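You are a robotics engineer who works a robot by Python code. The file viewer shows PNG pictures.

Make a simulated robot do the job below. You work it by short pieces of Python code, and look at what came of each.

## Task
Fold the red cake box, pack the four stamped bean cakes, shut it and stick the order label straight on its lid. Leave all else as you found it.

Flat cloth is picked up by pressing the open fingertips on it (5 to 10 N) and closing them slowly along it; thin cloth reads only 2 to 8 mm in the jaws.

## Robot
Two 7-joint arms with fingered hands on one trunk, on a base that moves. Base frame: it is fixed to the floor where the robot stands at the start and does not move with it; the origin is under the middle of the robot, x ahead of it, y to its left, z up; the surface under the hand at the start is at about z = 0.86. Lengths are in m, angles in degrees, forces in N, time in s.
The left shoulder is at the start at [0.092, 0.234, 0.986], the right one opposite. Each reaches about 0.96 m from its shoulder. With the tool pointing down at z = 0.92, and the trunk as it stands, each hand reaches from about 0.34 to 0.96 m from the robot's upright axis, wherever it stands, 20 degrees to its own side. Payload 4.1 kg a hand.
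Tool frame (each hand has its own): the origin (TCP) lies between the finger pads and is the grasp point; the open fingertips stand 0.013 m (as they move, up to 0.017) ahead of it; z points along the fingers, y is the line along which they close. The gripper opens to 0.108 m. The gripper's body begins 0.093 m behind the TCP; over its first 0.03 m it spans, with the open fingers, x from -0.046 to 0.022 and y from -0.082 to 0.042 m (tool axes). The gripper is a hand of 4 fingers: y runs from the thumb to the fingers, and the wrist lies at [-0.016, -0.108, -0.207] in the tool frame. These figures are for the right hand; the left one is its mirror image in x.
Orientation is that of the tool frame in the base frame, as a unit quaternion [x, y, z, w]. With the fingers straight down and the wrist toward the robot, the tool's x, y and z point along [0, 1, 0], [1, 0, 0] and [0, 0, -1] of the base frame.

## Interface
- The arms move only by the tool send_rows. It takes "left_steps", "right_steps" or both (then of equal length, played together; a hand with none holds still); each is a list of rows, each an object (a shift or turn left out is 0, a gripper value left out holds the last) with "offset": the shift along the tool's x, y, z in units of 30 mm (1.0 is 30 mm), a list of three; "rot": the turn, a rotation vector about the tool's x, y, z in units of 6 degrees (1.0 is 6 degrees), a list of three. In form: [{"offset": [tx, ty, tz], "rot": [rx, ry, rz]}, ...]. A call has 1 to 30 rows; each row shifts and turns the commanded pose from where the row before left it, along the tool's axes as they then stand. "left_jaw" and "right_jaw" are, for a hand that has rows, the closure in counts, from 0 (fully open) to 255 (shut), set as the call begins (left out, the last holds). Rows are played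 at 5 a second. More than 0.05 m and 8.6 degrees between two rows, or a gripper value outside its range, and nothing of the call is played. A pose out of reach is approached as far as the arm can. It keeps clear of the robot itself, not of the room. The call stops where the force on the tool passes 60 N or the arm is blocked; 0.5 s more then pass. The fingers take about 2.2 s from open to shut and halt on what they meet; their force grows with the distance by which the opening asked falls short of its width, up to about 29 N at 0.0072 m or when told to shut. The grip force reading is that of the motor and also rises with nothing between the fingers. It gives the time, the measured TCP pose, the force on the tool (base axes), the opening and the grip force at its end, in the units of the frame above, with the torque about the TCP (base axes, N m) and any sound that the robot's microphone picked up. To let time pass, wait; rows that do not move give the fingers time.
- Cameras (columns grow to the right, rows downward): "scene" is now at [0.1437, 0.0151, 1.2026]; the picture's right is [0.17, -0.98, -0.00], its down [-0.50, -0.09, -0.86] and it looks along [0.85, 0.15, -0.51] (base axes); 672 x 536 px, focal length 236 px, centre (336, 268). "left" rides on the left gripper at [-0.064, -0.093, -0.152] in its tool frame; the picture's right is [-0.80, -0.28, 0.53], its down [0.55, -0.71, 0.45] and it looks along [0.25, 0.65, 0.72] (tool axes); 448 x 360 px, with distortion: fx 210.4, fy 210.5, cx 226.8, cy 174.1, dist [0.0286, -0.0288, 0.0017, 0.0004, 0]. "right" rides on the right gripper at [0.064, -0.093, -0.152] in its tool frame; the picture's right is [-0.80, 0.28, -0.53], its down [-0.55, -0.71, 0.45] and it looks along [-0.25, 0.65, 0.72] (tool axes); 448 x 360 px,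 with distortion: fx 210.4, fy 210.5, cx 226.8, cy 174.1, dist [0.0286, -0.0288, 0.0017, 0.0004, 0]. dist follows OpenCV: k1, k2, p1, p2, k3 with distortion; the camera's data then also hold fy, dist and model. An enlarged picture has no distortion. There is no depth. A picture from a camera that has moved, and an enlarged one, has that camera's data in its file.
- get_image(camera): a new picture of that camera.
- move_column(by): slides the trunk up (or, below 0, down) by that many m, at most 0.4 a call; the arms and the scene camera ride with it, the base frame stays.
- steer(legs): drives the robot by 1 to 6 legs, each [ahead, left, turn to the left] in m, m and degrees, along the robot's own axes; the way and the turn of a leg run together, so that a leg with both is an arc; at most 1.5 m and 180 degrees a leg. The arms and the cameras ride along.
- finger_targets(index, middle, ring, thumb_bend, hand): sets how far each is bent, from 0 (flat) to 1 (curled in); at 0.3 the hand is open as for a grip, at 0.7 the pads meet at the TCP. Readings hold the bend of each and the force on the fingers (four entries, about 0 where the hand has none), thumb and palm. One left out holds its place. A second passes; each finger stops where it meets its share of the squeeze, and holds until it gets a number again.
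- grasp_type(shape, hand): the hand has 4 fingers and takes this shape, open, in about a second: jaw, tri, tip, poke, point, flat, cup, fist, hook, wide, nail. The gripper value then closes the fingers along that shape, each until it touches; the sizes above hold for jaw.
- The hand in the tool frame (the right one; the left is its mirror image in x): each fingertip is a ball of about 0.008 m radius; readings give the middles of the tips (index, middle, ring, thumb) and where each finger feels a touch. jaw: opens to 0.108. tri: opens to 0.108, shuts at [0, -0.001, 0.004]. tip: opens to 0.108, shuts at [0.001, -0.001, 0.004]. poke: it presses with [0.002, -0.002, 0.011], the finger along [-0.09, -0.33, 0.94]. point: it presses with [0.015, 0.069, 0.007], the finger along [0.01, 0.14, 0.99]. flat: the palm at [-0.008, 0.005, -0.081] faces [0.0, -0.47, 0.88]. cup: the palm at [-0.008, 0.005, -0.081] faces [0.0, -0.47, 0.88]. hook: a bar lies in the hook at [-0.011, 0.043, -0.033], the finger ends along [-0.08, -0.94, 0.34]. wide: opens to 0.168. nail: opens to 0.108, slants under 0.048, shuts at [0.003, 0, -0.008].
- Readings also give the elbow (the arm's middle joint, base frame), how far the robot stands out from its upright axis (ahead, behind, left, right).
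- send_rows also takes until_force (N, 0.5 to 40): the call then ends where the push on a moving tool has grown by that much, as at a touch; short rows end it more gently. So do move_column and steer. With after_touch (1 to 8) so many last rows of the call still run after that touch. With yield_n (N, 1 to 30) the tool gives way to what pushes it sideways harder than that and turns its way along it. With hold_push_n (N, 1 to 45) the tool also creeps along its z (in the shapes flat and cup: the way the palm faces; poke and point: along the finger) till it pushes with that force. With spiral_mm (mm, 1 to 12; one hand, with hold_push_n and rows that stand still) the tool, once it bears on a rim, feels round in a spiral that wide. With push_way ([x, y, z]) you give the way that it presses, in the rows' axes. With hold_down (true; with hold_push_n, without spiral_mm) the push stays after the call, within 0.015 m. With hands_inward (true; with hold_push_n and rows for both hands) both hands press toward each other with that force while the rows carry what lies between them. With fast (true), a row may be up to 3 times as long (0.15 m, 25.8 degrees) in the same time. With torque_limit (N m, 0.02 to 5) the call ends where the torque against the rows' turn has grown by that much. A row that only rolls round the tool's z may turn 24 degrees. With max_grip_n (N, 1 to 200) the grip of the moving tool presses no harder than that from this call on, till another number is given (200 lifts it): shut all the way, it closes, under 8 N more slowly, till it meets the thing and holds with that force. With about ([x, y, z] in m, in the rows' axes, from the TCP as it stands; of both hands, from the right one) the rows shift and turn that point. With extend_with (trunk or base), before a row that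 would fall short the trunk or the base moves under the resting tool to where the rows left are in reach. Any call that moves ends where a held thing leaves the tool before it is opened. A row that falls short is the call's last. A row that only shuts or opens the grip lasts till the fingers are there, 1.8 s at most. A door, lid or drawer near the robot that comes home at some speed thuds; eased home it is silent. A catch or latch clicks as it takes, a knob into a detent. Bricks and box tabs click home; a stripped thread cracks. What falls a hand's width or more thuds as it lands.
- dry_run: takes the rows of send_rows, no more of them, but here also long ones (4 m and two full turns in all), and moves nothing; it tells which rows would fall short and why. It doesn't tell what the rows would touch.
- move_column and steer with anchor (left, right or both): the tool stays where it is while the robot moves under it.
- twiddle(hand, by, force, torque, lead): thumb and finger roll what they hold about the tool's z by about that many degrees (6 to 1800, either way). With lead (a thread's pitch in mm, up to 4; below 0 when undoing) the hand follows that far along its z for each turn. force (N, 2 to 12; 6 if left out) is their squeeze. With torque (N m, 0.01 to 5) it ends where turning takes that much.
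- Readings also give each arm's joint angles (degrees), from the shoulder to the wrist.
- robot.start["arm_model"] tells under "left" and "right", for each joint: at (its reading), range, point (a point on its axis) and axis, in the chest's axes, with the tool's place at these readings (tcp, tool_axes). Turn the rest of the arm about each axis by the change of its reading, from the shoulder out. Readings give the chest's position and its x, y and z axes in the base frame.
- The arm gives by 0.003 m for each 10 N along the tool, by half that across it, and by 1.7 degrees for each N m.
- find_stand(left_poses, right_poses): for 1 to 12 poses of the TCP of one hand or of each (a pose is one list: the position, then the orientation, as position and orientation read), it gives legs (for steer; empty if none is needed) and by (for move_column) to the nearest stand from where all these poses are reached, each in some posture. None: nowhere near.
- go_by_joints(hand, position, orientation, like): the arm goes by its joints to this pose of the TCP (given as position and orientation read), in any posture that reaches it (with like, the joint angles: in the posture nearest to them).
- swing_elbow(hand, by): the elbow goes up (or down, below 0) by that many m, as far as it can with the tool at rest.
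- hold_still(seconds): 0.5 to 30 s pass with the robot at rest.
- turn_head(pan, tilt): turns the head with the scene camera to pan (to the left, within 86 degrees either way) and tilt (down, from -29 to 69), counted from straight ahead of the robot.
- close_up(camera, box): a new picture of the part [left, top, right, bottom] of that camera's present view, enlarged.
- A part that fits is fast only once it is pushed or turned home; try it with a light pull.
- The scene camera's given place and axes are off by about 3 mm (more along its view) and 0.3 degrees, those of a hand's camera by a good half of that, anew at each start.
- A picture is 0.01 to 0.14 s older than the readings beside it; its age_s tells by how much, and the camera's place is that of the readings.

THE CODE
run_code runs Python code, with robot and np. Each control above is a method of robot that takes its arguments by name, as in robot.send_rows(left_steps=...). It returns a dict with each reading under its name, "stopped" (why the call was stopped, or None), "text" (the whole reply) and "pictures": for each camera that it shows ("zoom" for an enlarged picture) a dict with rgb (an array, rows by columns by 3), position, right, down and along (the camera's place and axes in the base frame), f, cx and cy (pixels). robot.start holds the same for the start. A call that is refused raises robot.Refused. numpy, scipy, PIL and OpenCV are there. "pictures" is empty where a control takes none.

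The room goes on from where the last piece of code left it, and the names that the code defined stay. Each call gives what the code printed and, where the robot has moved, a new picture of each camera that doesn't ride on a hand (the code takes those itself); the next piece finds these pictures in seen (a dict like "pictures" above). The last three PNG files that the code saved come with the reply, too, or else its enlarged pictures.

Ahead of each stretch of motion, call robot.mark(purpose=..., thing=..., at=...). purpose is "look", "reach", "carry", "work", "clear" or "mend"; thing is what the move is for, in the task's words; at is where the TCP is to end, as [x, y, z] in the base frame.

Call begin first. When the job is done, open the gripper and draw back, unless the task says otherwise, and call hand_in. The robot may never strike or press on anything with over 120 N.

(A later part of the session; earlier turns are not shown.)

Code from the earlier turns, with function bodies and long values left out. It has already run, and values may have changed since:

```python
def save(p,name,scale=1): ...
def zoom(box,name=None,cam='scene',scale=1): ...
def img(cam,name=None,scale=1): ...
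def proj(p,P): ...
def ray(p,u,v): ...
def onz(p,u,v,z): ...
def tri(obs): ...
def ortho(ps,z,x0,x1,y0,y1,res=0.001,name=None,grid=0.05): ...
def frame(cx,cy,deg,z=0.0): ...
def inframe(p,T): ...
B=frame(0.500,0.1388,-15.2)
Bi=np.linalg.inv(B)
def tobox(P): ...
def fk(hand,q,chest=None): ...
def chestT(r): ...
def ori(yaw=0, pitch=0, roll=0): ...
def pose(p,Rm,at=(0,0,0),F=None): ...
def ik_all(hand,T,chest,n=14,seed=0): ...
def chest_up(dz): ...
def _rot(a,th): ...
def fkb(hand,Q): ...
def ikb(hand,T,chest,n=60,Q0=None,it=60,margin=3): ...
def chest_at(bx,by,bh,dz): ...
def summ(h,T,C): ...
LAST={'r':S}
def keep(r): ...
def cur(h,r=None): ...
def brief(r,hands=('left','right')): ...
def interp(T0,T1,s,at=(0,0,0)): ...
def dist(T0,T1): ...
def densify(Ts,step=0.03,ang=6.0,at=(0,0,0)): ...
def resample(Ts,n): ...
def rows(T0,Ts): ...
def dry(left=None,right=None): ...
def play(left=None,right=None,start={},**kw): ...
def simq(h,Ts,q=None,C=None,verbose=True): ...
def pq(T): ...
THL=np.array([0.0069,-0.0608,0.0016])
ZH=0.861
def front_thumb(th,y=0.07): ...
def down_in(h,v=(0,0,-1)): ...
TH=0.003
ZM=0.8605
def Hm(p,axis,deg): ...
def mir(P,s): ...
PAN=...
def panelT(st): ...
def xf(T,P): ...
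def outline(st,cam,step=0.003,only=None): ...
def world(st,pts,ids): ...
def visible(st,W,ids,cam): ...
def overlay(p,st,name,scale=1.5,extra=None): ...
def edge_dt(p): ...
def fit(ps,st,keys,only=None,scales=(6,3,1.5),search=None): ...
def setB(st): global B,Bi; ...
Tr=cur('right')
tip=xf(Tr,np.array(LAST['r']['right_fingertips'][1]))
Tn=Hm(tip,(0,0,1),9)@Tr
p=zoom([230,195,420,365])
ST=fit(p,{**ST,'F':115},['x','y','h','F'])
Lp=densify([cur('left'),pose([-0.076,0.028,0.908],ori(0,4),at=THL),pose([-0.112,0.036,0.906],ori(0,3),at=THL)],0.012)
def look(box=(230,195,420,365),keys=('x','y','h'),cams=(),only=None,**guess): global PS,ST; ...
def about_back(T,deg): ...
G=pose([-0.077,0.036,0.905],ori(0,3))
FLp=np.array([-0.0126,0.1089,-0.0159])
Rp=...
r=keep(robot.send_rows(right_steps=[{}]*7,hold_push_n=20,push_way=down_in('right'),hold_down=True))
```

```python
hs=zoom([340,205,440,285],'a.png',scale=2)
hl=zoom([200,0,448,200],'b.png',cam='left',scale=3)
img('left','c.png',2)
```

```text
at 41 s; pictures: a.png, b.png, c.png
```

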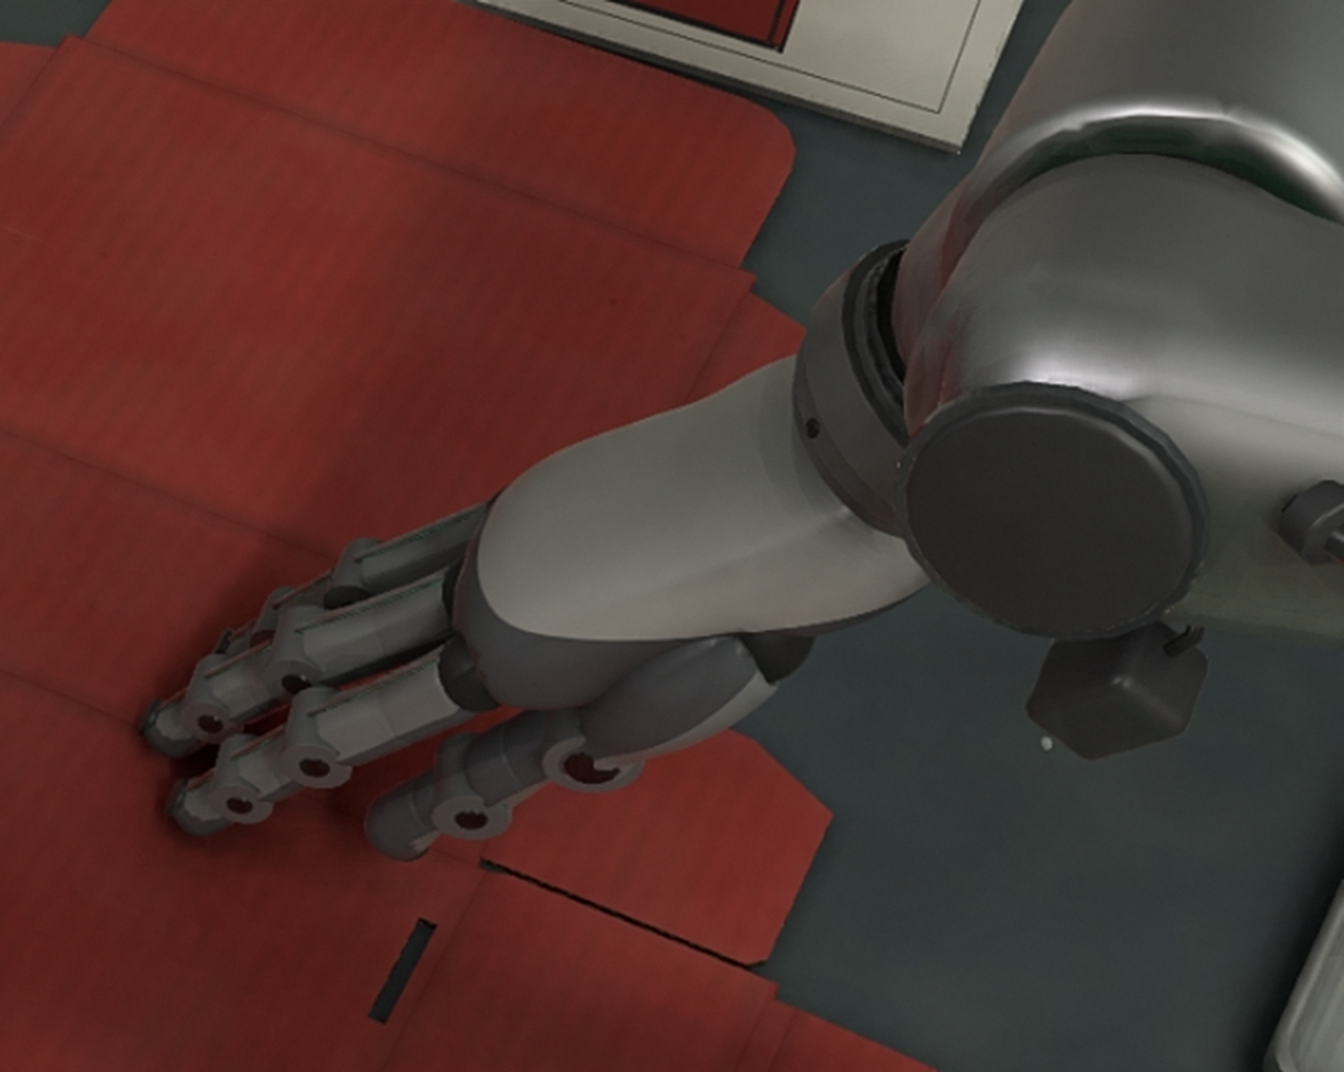

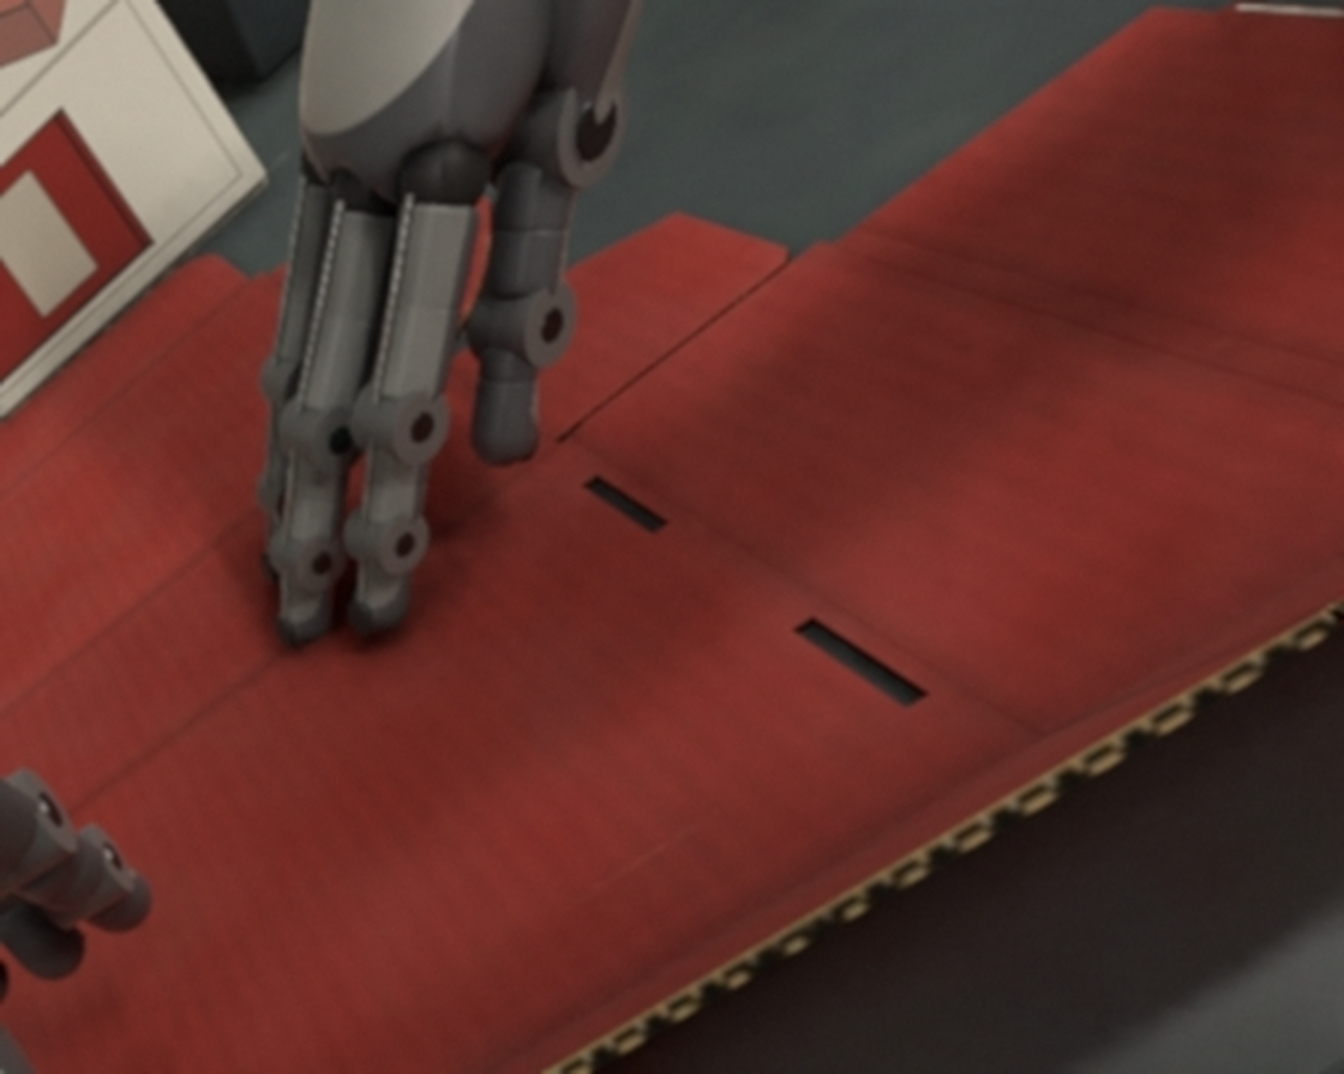

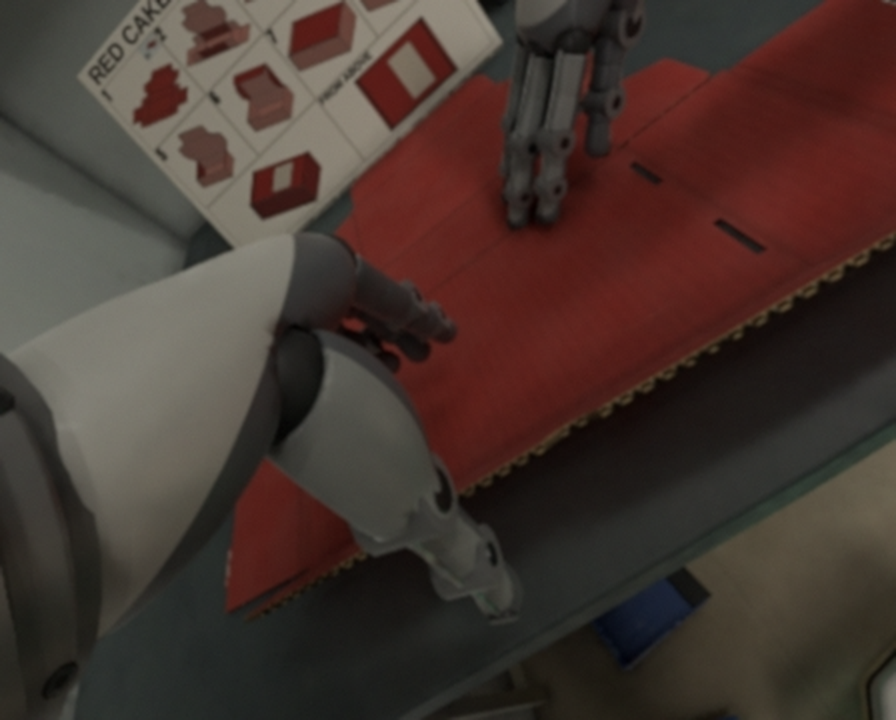

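```python
Tr=cur('right'); Ti=np.linalg.inv(Tr)
for n,a,b in [('iDIP',(239,804),(404,543)),('iPIP',(313,767),(422,428)),('iMCP',(468,675),(445,178)),('mDIP',(209,722),(321,563)),('mPIP',(293,682),(341,440)),('tIP',(470,819),(552,323)),('tMCP',(590,768),(597,130)),('ttip',(400,825),(504,428)),('itip',(198,808),(378,606))]:
    X,e=tri([(hs,a[0]/2,a[1]/2),(hl,b[0]/3,b[1]/3)]); print(n,xf(Ti,X),np.round(e,4))
print(LAST['r']['right_fingertips'])
def onplane_tool(p,u,v,T,ax,val):
    o,d=ray(p,u,v); Ti=np.linalg.inv(T); o=xf(Ti,o); d=Ti[:3,:3]@d; return o+d*(val-o[ax])/d[ax]
for n,a,x in [('tCMC',(765,655),0.012),('knuckle top',(480,545),-0.01),('back mid',(640,470),-0.01),('flange top',(805,360),-0.016),('flange side',(812,428),0.01),('cam centre',(1120,690),0.064),('j6 cap',(1055,510),0.085)]:
    print(n,onplane_tool(hs,a[0]/2,a[1]/2,Tr,0,x))
brief(LAST['r'])
```

```text
iDIP [ 0.0188  0.0886 -0.0388] [0.0007 0.0007]
iPIP [ 0.0191  0.0681 -0.0562] [0.0006 0.0006]
iMCP [ 0.0125  0.0305 -0.0865] [0.0005 0.0005]
mDIP [-0.0052  0.1026 -0.0384] [0.0005 0.0005]
mPIP [-0.0036  0.0782 -0.0582] [0.0002 0.0002]
tIP [ 0.0204  0.0319 -0.045 ] [0.0006 0.0006]
tMCP [ 0.0196  0.0031 -0.067 ] [0.0004 0.0004]
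ttip [ 0.0136  0.0515 -0.0312] [0.0009 0.0009]
itip [ 0.012   0.1027 -0.0268] [0.001 0.001]
[[0.012, 0.1041, -0.0264], [-0.0122, 0.1183, -0.0244], [-0.0366, 0.1059, -0.0254], [0.014, 0.0543, -0.0297]]
tCMC [ 0.012  -0.0344 -0.101 ]
knuckle top [-0.01    0.0309 -0.1038]
back mid [-0.01   -0.0056 -0.131 ]
flange top [-0.016  -0.0387 -0.1597]
flange side [ 0.01   -0.0441 -0.1667]
cam centre [ 0.064  -0.1061 -0.1601]
j6 cap [ 0.085  -0.0938 -0.2268]
t 41.0 stopped: None
left tcp(box) [-0.0843  0.0467  0.9113] F(box) [-0.1  0.8  0.4] w 0.1079 ff [0.1, 0.1, 0.0, 0.0, 0.0, 0.0] q [ 12.  47. -48. 138.   9. -76.  52.] elb [-0.46  0.27  1.03]
   tips(box) [[-0.0235, 0.0374, 0.9117], [-0.0214, 0.0557, 0.9109], [-0.0223, 0.0743, 0.9147], [-0.1447, 0.055, 0.9054]]
right tcp(box) [ 0.0873 -0.1526  0.8685] F(box) [-1.2 -1.7 18.4] w 0.0001 ff [0.0, 18.0, 0.0, 0.0, 0.0, 0.1] q [ 58.  39. -74. 102.  72. -58. -13.] elb [ 0.02 -0.53  1.16]
   tips(box) [[0.0565, -0.0491, 0.8711], [0.0779, -0.0316, 0.8658], [0.104, -0.0389, 0.8695], [0.063, -0.0964, 0.8854]]
   > left_mean force: [-0.15, 0.03, 0.05]
   > right_mean force: [-2.28, -3.01, 14.84]
   > right_touch: [-, [-0.0122, 0.1196, -0.0214], -, -]
   > right joints allow a turn about the tool's z of: [110.0, -160.0]
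at 41 s; pictures: none, as the robot has not moved
```

```python
def caps(a,b,ra,rb,n=4):
    a=np.array(a,float);b=np.array(b,float); return [np.r_[a+(b-a)*s,ra+(rb-ra)*s] for s in np.linspace(0,1,n)]
MCP=np.array([[0.011,0.031,-0.087],[-0.011,0.034,-0.090],[-0.033,0.031,-0.088]]); CMC=np.array([0.006,-0.032,-0.100])
def two_link(a,t,l1,l2,side):
    d=t-a; L=np.linalg.norm(d); u=d/L
    if L>=l1+l2: return a+d*l1/(l1+l2)
    x=(l1*l1-l2*l2+L*L)/(2*L); h=np.sqrt(max(l1*l1-x*x,0)); n=np.array([0,u[2],-u[1]])*side; n/=np.linalg.norm(n)
    return a+u*x+n*h
def hand_spheres(h,tips):
    tips=np.array(tips,float)*([1,1,1] if h=='right' else [-1,1,1]); S_=[];N=[]
    def add(n,l): S_.extend(l); N.extend([n]*len(l))
    for i,n in enumerate(('index','middle','ring')):
        l1,l2=((0.05,0.046),(0.055,0.049),(0.05,0.046))[i]
        p=two_link(MCP[i],tips[i],l1,l2,1)
        add(n,caps(MCP[i],p,0.011,0.0105,5)); add(n,caps(p,tips[i],0.0105,0.008,6)[:-1]); add(n+' tip',[np.r_[tips[i],0.008]])
    p=two_link(CMC,tips[3],0.055,0.06,-1)
    add('thumb',caps(CMC,p,0.02,0.014,5)); add('thumb',caps(p,tips[3],0.013,0.009,6)[:-1]); add('thumb tip',[np.r_[tips[3],0.008]])
    for x in(0.003,-0.013,-0.030): add('palm',caps((x,0.018,-0.095),(x*0.5-0.008,-0.05,-0.135),0.02,0.032,5))
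    add('wrist',caps((-0.016,-0.064,-0.149),(-0.016,-0.14,-0.249),0.042,0.05,5))
    add('camera',[np.array([0.064,-0.104,-0.162,0.026])])
    S_=np.array(S_)
    if h=='left': S_[:,0]*=-1
    return S_,np.array(N)
def poly_dist(P,poly):
    poly=np.array(poly); A=poly; D=np.roll(poly,-1,0)-poly
    rel=P[:,None,:2]-A[None]; t=np.clip((rel*D).sum(-1)/(D*D).sum(-1),0,1); d=np.linalg.norm(rel-t[...,None]*D,axis=-1).min(1)
    y0=A[:,1];y1=y0+D[:,1]; cr=((y0>P[:,1:2])!=(y1>P[:,1:2]))&(P[:,0:1]<A[:,0]+(P[:,1:2]-y0)*D[:,0]/(D[:,1]+1e-12))
    d[cr.sum(1)%2==1]=0
    return np.hypot(d,P[:,2])
def clear(h,T,tips,st,lim=0.012,q=None,show=True):
    Sp,N=hand_spheres(h,tips); W=xf(T,Sp[:,:3]); rad=Sp[:,3]
    if q is not None:
        _,pts,axs=fk(h,q,chestT(LAST['r'])); w=pts[5]; c=w+axs[5]*(np.dot(pts[4]-w,axs[5]))
        ex=np.array(caps(c+(c-w)*0.15,c,0.045,0.045,2)+caps(c,pts[4],0.045,0.04,6)+caps(pts[4],pts[3],0.045,0.06,4)); W=np.r_[W,ex[:,:3]]; rad=np.r_[rad,ex[:,3]]; N=np.r_[N,['arm']*len(ex)]
    Ts=panelT(st); out=[]
    for k,v in PAN.items():
        d=poly_dist(xf(np.linalg.inv(Ts[k]),W),v[3])-rad-TH/2
        for n in set(N[d<lim]): out.append((round(float(d[N==n].min())*1000),k,str(n)))
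    d=W[:,2]-rad-0.858
    for n in set(N[d<lim]): out.append((round(float(d[N==n].min())*1000),'table',str(n)))
    out.sort()
    return out[:7]
FLAT=[[0.0121,0.1008,-0.0231],[-0.0126,0.1089,-0.0159],[-0.0347,0.1025,-0.0225],[0.0134,0.0507,-0.0261]]
def jaw_tips(h,w):
    s=w/0.108; o=np.array([[0.009,0.061,0.004],[-0.01,0.062,0.004],[-0.028,0.062,0],[-0.007,-0.061,0.002]]); c=np.array([[0.009,0.008,0.004],[-0.01,0.008,0.004],[-0.028,0.008,0],[0.001,-0.009,0.003]])
    t=c+(o-c)*s; t[:,2]+=0.004*4*s*(1-s)
    return t*([1,1,1] if h=='right' else [-1,1,1])
def tipped(st,a):
    T=B@Hm((0.077,0,ZM),(0,1,0),a)@frame(0,0,0,ZM)
    return {**st,'x':T[0,3],'y':T[1,3],'z':T[2,3],'ry':a,'K':a}
ST['F']=60
for yaw in(100,110):
  Th=pose([0.122,-0.055,0.868],ori(yaw,-12),at=FLp)
  Q,_=ikb('right',Th,chestT(LAST['r']),Q0=[LAST['r']['right_joint angles']]); print(Q.round())
  for a in(65,75,85): print(yaw,a,[c for c in clear('right',Th,FLAT,tipped(ST,a),0.03,q=Q[0]) if c[1] not in('table','K','lid','eKR')])
G=pose([-0.102,0.036,0.9045],ori(0,30))
print(clear('left',G,jaw_tips('left',0.06),ST))
o=simq('left',[G]+[about_back(G,a) for a in range(5,81,5)])
dry(left=[G]+[about_back(G,a) for a in range(10,81,10)])
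```

```text
[[ 59.  40. -72.  95.  78. -57. -21.]]
100 65 []
100 75 []
100 85 [(-1, 'eFR', 'wrist'), (7, 'eFR', 'palm')]
[[ 62.  38. -73.  88.  87. -59. -37.]]
110 65 []
110 75 []
110 85 []
[]
    [-11.  41. -44. 130. -32. -43.  59.] [-0.6  0.2  1. ]
    [  1.  45. -48. 139. -14. -63.  55.] [-0.53  0.25  1.01]
    [ 13.  46. -47. 143.   4. -80.  54.] [-0.45  0.27  1.03]
    [ 25.  45. -44. 141.  23. -92.  55.] [-0.38  0.28  1.06]
    [  35.   43.  -41.  135.   40. -100.   55.] [-0.32  0.27  1.08]
    [  44.   40.  -40.  125.   53. -106.   54.] [-0.26  0.26  1.11]
    [  51.   36.  -40.  112.   63. -111.   51.] [-0.22  0.24  1.13]
    [  58.   32.  -42.   96.   69. -114.   47.] [-0.18  0.21  1.16]
    [  67.   28.  -48.   77.   76. -114.   40.] [-0.14  0.17  1.2 ]
    [  67.   28.  -48.   77.   76. -114.   40.] [-0.14  0.17  1.2 ]
every row is in reach
left fingertips at the last pose, as now bent (base frame): [[0.662, 0.103, 0.994], [0.668, 0.121, 0.993], [0.676, 0.138, 0.996], [0.593, 0.14, 1.089]]
at 41 s; pictures: scene
```

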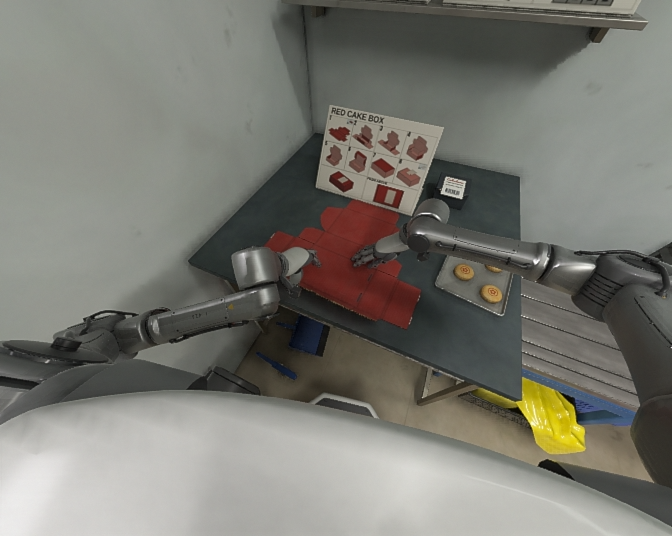

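```python
robot.mark(purpose='reach',thing='front wall of the red cake box (grip it)',at=G[:3,3].tolist())
Lp=resample([cur('left'),G],7)
r=play(left=Lp,left_jaw=150); brief(r,['left'])
r=keep(robot.send_rows(left_steps=[{}]*2,left_jaw=255)); brief(r,['left'])
look(keys=['x','y','h','F'],cams=['left'],F=60)
```

```text
t 43.1 stopped: None
left tcp(box) [-0.1019  0.0354  0.9032] F(box) [0.1 0.8 0.1] w 0.045 ff [0.0, 0.0, 0.0, 0.0, 0.0, 0.0] q [-12.  40. -43. 130. -32. -43.  58.] elb [-0.6  0.2  1. ]
   tips(box) [[-0.0739, 0.0266, 0.9154], [-0.0742, 0.0454, 0.9142], [-0.0746, 0.0622, 0.9191], [-0.1262, 0.0375, 0.8859]]
   > right_touch: [-, [-0.012, 0.1166, -0.018], -, -]
   > left joints allow a turn about the tool's z of: [130.0, -70.0]
t 46.0 stopped: None
left tcp(box) [-0.1018  0.0357  0.9032] F(box) [1.  0.5 0.3] w 0.0002 ff [12.5, 9.0, 6.2, 0.0, 27.3, 0.0] q [-12.  40. -43. 130. -32. -42.  58.] elb [-0.6   0.2   0.99]
   tips(box) [[-0.0983, 0.0262, 0.9018], [-0.0962, 0.0453, 0.9014], [-0.0985, 0.0632, 0.9027], [-0.1091, 0.0345, 0.8955]]
   > left_mean force: [0.19, 0.23, 0.07]
   > left_touch: [[-0.0086, -0.0005, 0.0048], [0.0098, -0.0017, 0.0051], [0.0276, -0.0027, 0.0007], [-0.0009, -0.0046, 0.0023]]
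   > right_mean force: [-0.66, 2.67, 21.0]
   > right_touch: [-, [-0.0118, 0.1167, -0.0186], -, -]
   > left joints allow a turn about the tool's z of: [130.0, -70.0]
fit {'x': 0.5355, 'y': 0.1115, 'h': -16.0, 'F': 55.2} inl 0.66
at 46 s; pictures: scene, a.png, b.png
```

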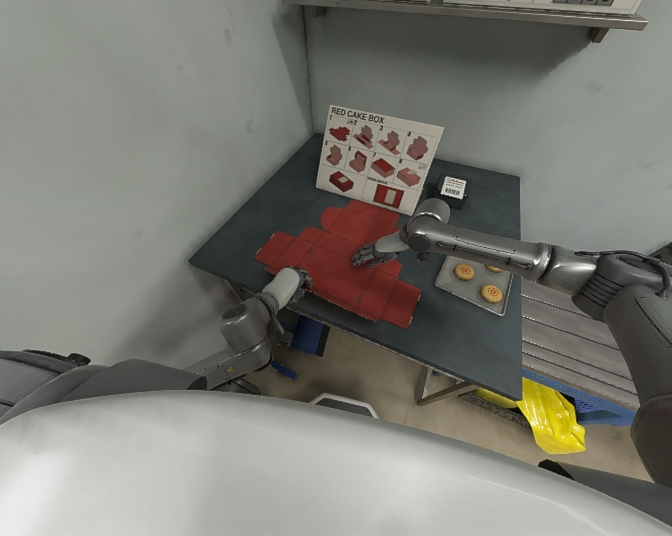

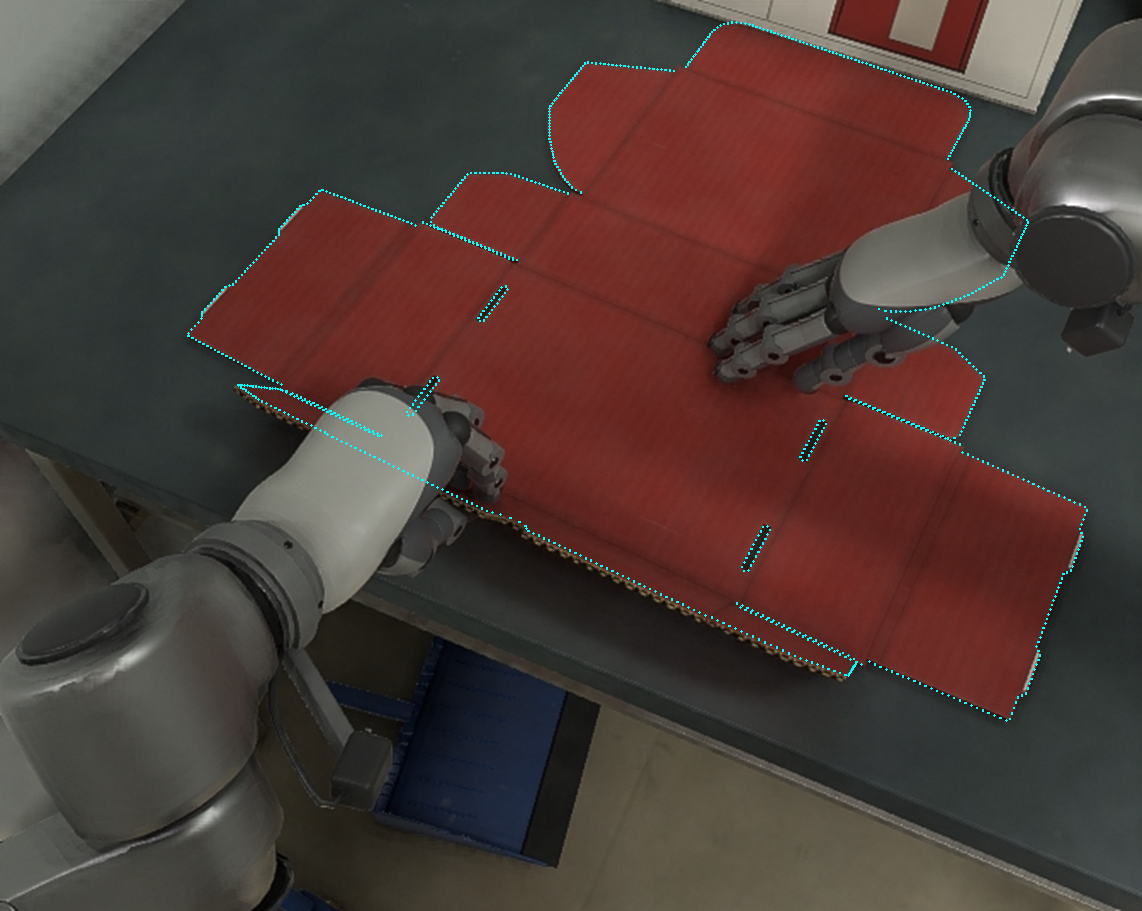

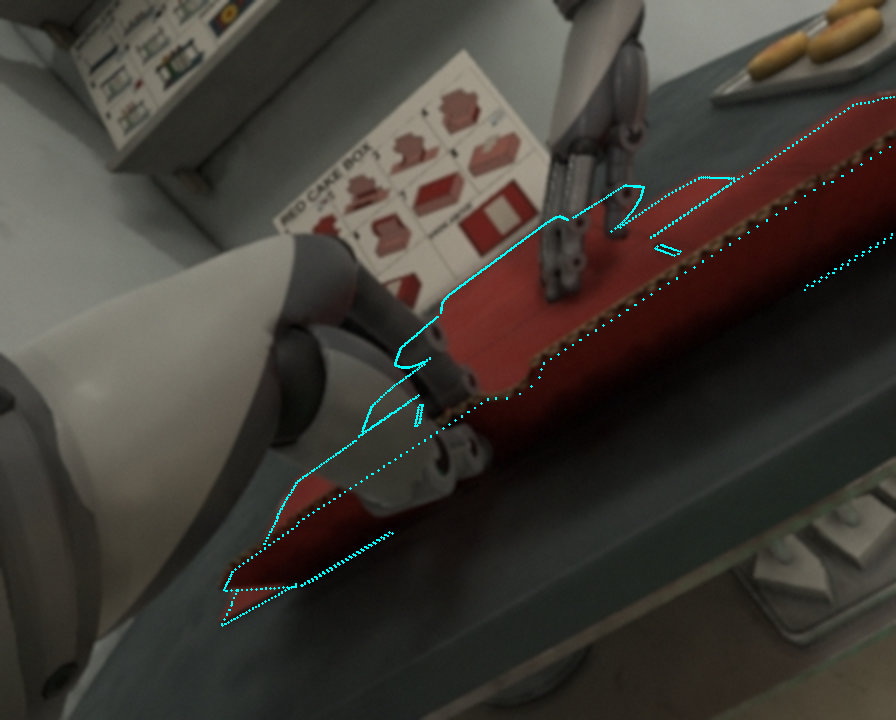

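```python
def shift(T,v): 
    T=T.copy(); T[:3,3]+=B[:3,:3]@np.array(v,float); return T
Th=pose([0.122,-0.055,0.869],ori(110,-12),at=FLp)
robot.mark(purpose='work',thing='back wall of the red cake box (hold it down)',at=Th[:3,3].tolist())
c=cur('right'); r=play(right=[shift(c,(0,0,0.014)),shift(c,(0,0,0.03))]); brief(r,['right'])
r=play(right=densify([cur('right'),shift(Th,(0,0,0.012)),shift(Th,(0,0,0.002))],0.015,4)); brief(r,['right'])
r=keep(robot.send_rows(right_steps=[{}]*7,hold_push_n=20,push_way=down_in('right'),hold_down=True)); brief(r)
```

```text
t 46.9 stopped: None
right tcp(box) [ 0.087  -0.1526  0.8905] F(box) [0.2 2.5 3.8] w 0.0001 ff [0.0, 4.2, 0.0, 0.0, 0.1, 0.0] q [ 60.  39. -74. 103.  73. -62. -10.] elb [ 0.02 -0.52  1.18]
   tips(box) [[0.0571, -0.0488, 0.8881], [0.0822, -0.0586, 0.8687], [0.1047, -0.0392, 0.8859], [0.0633, -0.0955, 0.9047]]
   > left_touch: [[-0.0075, -0.0013, 0.0031], [0.0088, -0.0014, 0.0038], [0.0268, -0.002, 0.0008], [-0.0009, -0.0049, 0.003]]
   > right_touch: [-, [-0.013, 0.1004, 0.0011], -, -]
   > right joints allow a turn about the tool's z of: [160.0, -170.0]
t 48.6 stopped: None
right tcp(box) [ 0.146  -0.1628  0.8777] F(box) [-0.5 -0.   0.6] w 0.0001 ff [0.1, 0.1, 0.0, 0.0, 0.0, 0.0] q [ 61.  38. -71.  90.  85. -62. -36.] elb [ 0.02 -0.51  1.18]
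   tips(box) [[0.0981, -0.066, 0.8807], [0.1161, -0.0493, 0.8727], [0.1432, -0.0479, 0.8792], [0.1126, -0.1116, 0.8949]]
   > left_touch: [[-0.0016, -0.0008, 0.0029], [0.008, -0.0012, 0.0042], [0.0273, -0.0034, 0.0], [-0.0014, -0.005, 0.0024]]
   > right joints allow a turn about the tool's z of: [140.0, -140.0]
t 50.6 stopped: None
left tcp(box) [-0.1042  0.0353  0.9036] F(box) [-1.9  0.6  1.3] w 0.0002 ff [13.2, 9.2, 5.0, 0.0, 27.7, 0.1] q [-12.  40. -43. 130. -32. -42.  58.] elb [-0.6  0.2  1. ]
   tips(box) [[-0.0994, 0.0284, 0.9025], [-0.1006, 0.0449, 0.9023], [-0.1023, 0.0613, 0.9048], [-0.1115, 0.0342, 0.8959]]
right tcp(box) [ 0.1474 -0.1634  0.8628] F(box) [ 1.1 -5.7 16.2] w 0.0001 ff [0.1, 15.4, 0.0, 0.1, 0.1, 0.1] q [ 59.  37. -70.  87.  86. -59. -40.] elb [ 0.02 -0.52  1.16]
   tips(box) [[0.0994, -0.067, 0.8711], [0.1161, -0.0462, 0.868], [0.1444, -0.0488, 0.8699], [0.1141, -0.1132, 0.8828]]
   > left_mean force: [-0.55, 1.02, 0.65]
   > left_touch: [[-0.0067, -0.0006, 0.0043], [0.0092, -0.002, 0.004], [0.0267, -0.0035, 0.0004], [-0.001, -0.005, 0.0022]]
   > right_mean force: [-0.03, -4.45, 10.29]
   > right_touch: [-, [-0.0114, 0.1195, -0.0212], -, -]
   > right joints allow a turn about the tool's z of: [170.0, -140.0]
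at 51 s; pictures: scene
```

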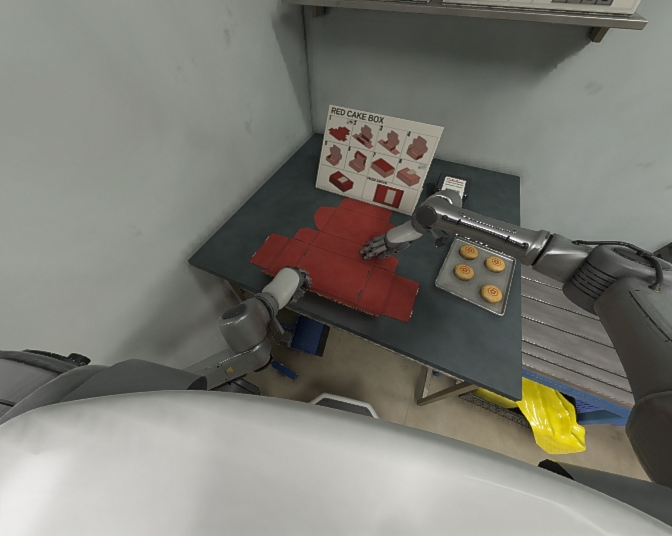

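```python
look(keys=['x','y','h','F'],cams=['right'],h=-13,x=0.53,y=0.12)
brief(LAST['r'])
```

```text
fit {'x': 0.5371, 'y': 0.1178, 'h': -11.8, 'F': 56.9} inl 0.76
t 50.6 stopped: None
left tcp(box) [-0.1017  0.0363  0.9036] F(box) [-1.9  0.7  1.3] w 0.0002 ff [13.2, 9.2, 5.0, 0.0, 27.7, 0.1] q [-12.  40. -43. 130. -32. -42.  58.] elb [-0.58  0.24  1.  ]
   tips(box) [[-0.0974, 0.0291, 0.9025], [-0.0974, 0.0456, 0.9023], [-0.0979, 0.0621, 0.9048], [-0.1091, 0.0358, 0.8959]]
right tcp(box) [ 0.1347 -0.1802  0.8628] F(box) [ 0.7 -5.8 16.2] w 0.0001 ff [0.1, 15.4, 0.0, 0.1, 0.1, 0.1] q [ 59.  37. -70.  87.  86. -59. -40.] elb [-0.02 -0.52  1.16]
   tips(box) [[0.0938, -0.0805, 0.8711], [0.1121, -0.061, 0.868], [0.1401, -0.0657, 0.8699], [0.1052, -0.1278, 0.8828]]
   > left_mean force: [-0.55, 1.02, 0.65]
   > left_touch: [[-0.0067, -0.0006, 0.0043], [0.0092, -0.002, 0.004], [0.0267, -0.0035, 0.0004], [-0.001, -0.005, 0.0022]]
   > right_mean force: [-0.03, -4.45, 10.29]
   > right_touch: [-, [-0.0114, 0.1195, -0.0212], -, -]
   > right joints allow a turn about the tool's z of: [170.0, -140.0]
at 51 s; pictures: a.png, b.png
```

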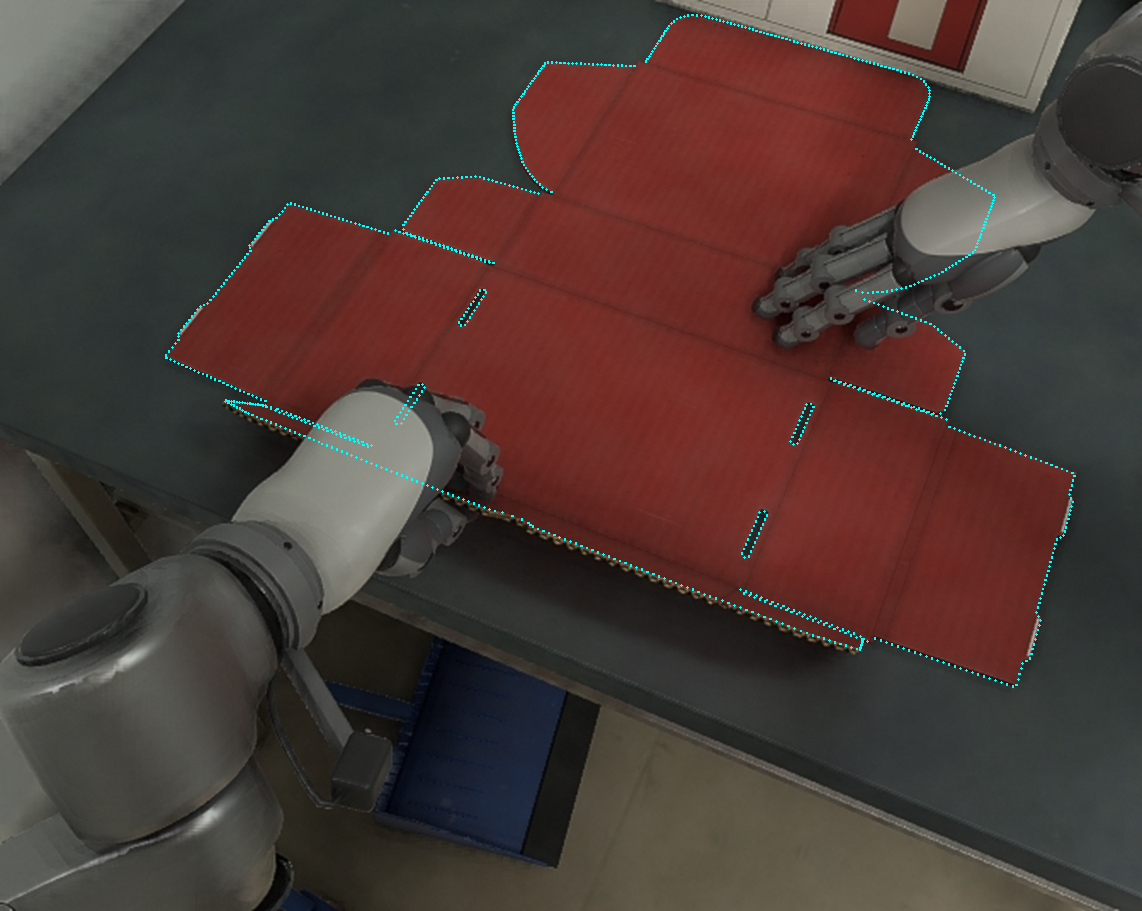

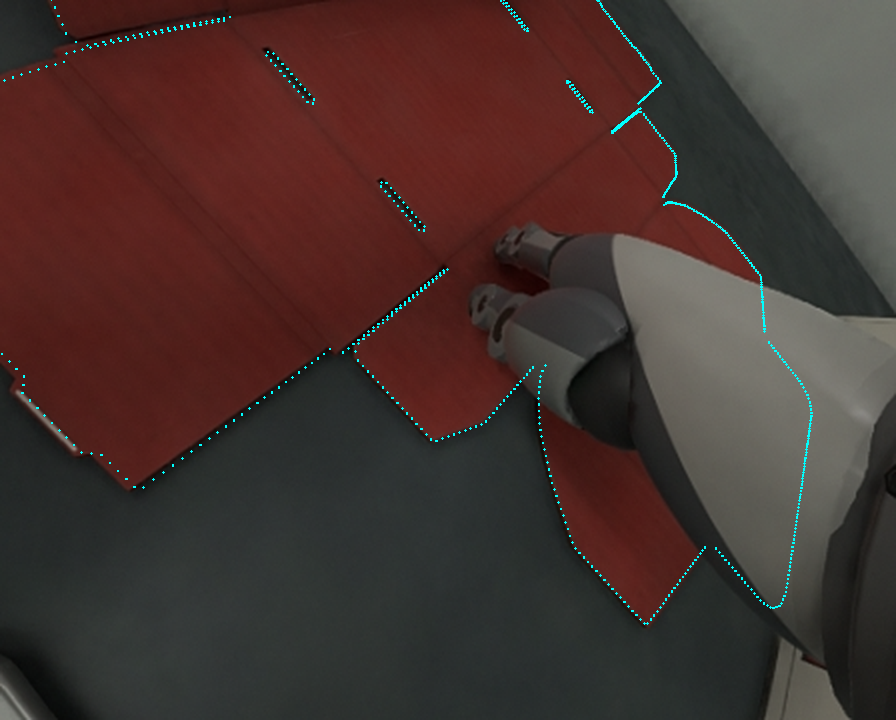

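```python
r=LAST['r']
for a in(70,75,80): print(a,[c for c in clear('right',cur('right'),r['right_fingertips'],tipped(ST,a),0.025,q=r['right_joint angles']) if c[1] not in('table','K','lid','eKR','dR')])
G=cur('left'); STflat=dict(ST)
Lp=[about_back(G,a) for a in np.arange(4,41,4.5)]
robot.mark(purpose='work',thing='back crease of the red cake box (fold)',at=about_back(G,76)[:3,3].tolist())
r=play(left=Lp); brief(r)
p=zoom((230,160,440,345)); overlay(p,tipped(STflat,40),'a.png',1.7)
```

```text
70 []
75 []
80 []
t 53.0 stopped: None
left tcp(box) [-0.0312  0.0372  1.0079] F(box) [ 0.3 -0.5 -3.6] w 0.0002 ff [13.3, 9.0, 5.2, 0.0, 26.3, 0.1] q [ 33.  45. -39. 136.  42. -97.  55.] elb [-0.31  0.3   1.08]
   tips(box) [[-0.0281, 0.031, 1.0044], [-0.0287, 0.0465, 1.004], [-0.0281, 0.0652, 1.0059], [-0.0418, 0.0367, 1.0068]]
right tcp(box) [ 0.1339 -0.1778  0.8638] F(box) [ 0.6 -2.3 20.4] w 0.0001 ff [0.1, 19.9, 0.0, 0.0, 0.1, 0.0] q [ 59.  38. -69.  88.  87. -59. -41.] elb [-0.02 -0.52  1.16]
   tips(box) [[0.0924, -0.0786, 0.874], [0.1131, -0.0612, 0.8693], [0.1386, -0.0634, 0.873], [0.1041, -0.1259, 0.8848]]
   > left_touch: [[-0.0053, -0.0008, 0.0039], [0.0087, -0.0015, 0.004], [0.028, -0.0034, -0.0004], [0.0002, -0.0047, 0.0024]]
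   > right_touch: [-, [-0.0117, 0.1166, -0.0173], -, -]
   > left joints allow a turn about the tool's z of: [240.0, -90.0]
at 53 s; pictures: scene, a.png
```

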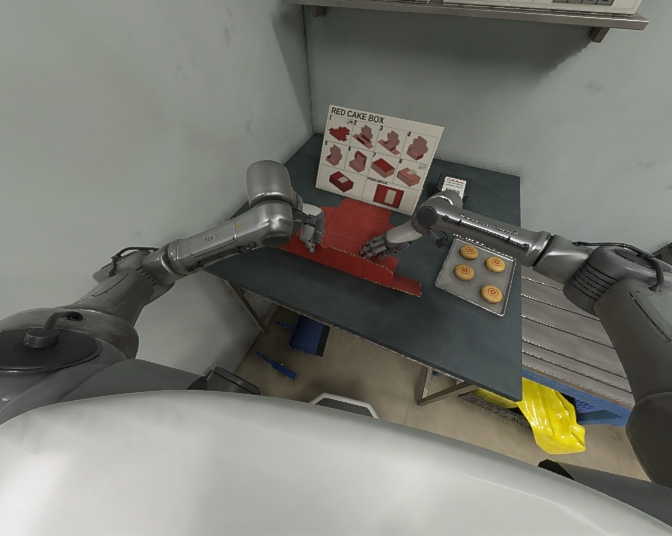

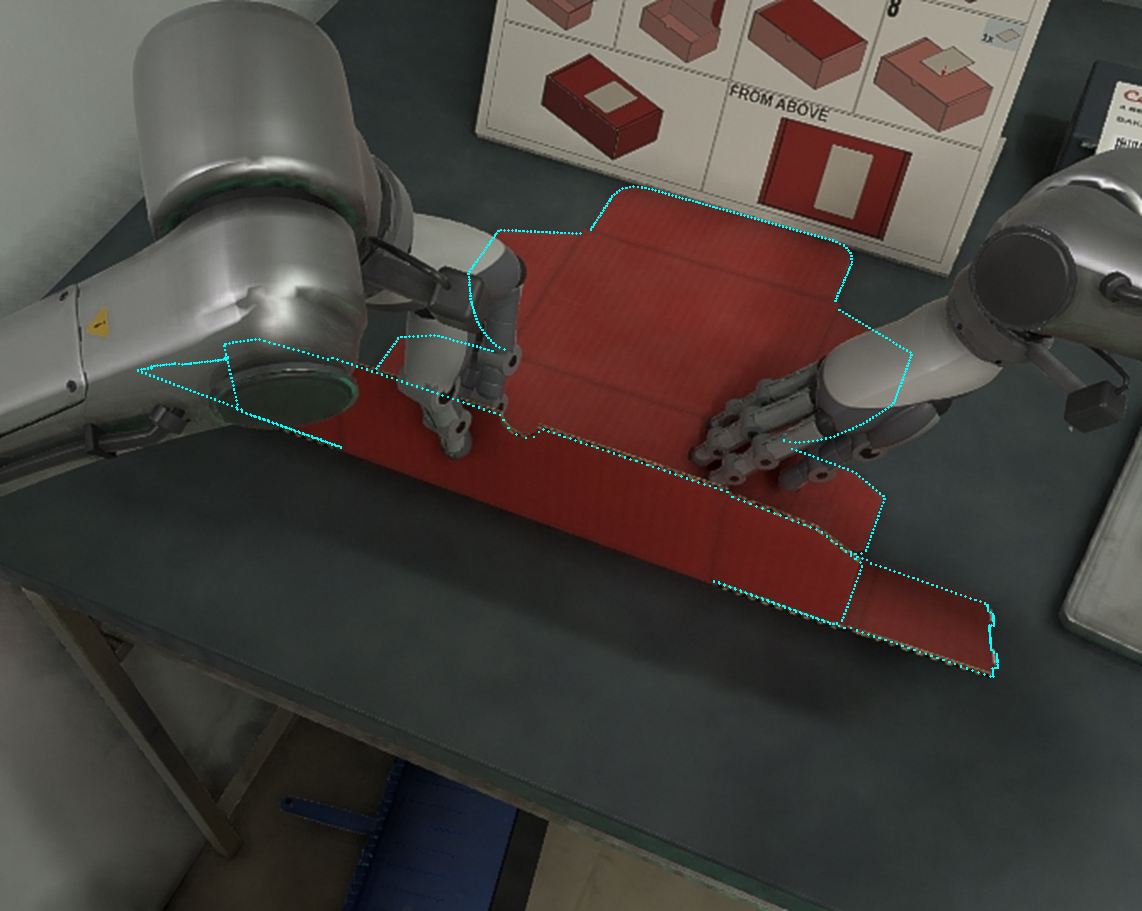

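```python
c0=Lp[-1]
Lp=[about_back(G,a) for a in np.arange(45,80.1,5)]
r=play(left=Lp,start={'left':c0}); brief(r)
p=zoom((230,130,440,315)); overlay(p,tipped(STflat,80),'a.png',1.7)
if not r['stopped']:
    c0=Lp[-1]; Lp=[about_back(G,a) for a in np.arange(74,41,-5.5)]
    r=play(left=Lp,start={'left':c0}); brief(r)
    p=zoom((230,160,440,345)); overlay(p,tipped(STflat,41),'b.png',1.7)
```

```text
t 55.2 stopped: None
left tcp(box) [0.0912 0.0378 1.0438] F(box) [-0.  -2.8 -3.2] w 0.0002 ff [10.4, 9.7, 4.4, 0.0, 23.3, 0.1] q [  72.   36.  -59.   78.   90. -103.   42.] elb [-0.13  0.22  1.25]
   tips(box) [[0.0913, 0.0297, 1.0382], [0.0902, 0.0478, 1.0383], [0.0937, 0.0637, 1.0403], [0.0838, 0.0377, 1.0495]]
right tcp(box) [ 0.1336 -0.1761  0.8629] F(box) [-1.   1.1 19.4] w 0.0001 ff [0.0, 20.0, 0.1, 0.0, 0.1, 0.0] q [ 59.  38. -69.  88.  86. -58. -40.] elb [-0.02 -0.52  1.17]
   tips(box) [[0.0924, -0.0767, 0.8735], [0.1121, -0.0605, 0.8664], [0.1387, -0.0617, 0.8726], [0.1039, -0.1241, 0.8842]]
   > left_touch: [[-0.0078, 0.0003, 0.0038], [0.011, -0.0024, 0.0036], [0.0259, -0.003, -0.001], [-0.0011, -0.0034, 0.0028]]
   > right_touch: [-, [-0.0105, 0.1146, -0.0174], -, -]
   > left joints allow a turn about the tool's z of: [70.0, -90.0]
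t 57.2 stopped: None
left tcp(box) [-0.0141  0.038   1.0192] F(box) [-0.3 -1.5 -0.2] w 0.0002 ff [14.2, 8.2, 3.6, 0.0, 26.8, 0.0] q [ 53.  57. -58. 131.  58. -84.  66.] elb [-0.27  0.34  1.2 ]
   tips(box) [[-0.0109, 0.026, 1.0168], [-0.0111, 0.0493, 1.0149], [-0.0097, 0.0663, 1.0186], [-0.0246, 0.0379, 1.019]]
right tcp(box) [ 0.1334 -0.1756  0.8634] F(box) [-0.5  1.5 20.6] w 0.0001 ff [0.0, 20.2, 0.0, 0.1, 0.1, 0.0] q [ 59.  37. -69.  88.  87. -58. -41.] elb [-0.02 -0.52  1.17]
   tips(box) [[0.0922, -0.0763, 0.8743], [0.1118, -0.0614, 0.8675], [0.1385, -0.0613, 0.8733], [0.1037, -0.1237, 0.8848]]
   > left_touch: [[-0.0111, -0.0009, 0.0036], [0.0113, -0.0024, 0.0037], [0.028, -0.005, -0.001], [-0.0007, -0.0052, 0.0026]]
   > right_touch: [-, [-0.011, 0.1151, -0.0158], -, -]
   > left joints allow a turn about the tool's z of: [230.0, -150.0]
at 57 s; pictures: scene, a.png, b.png
```

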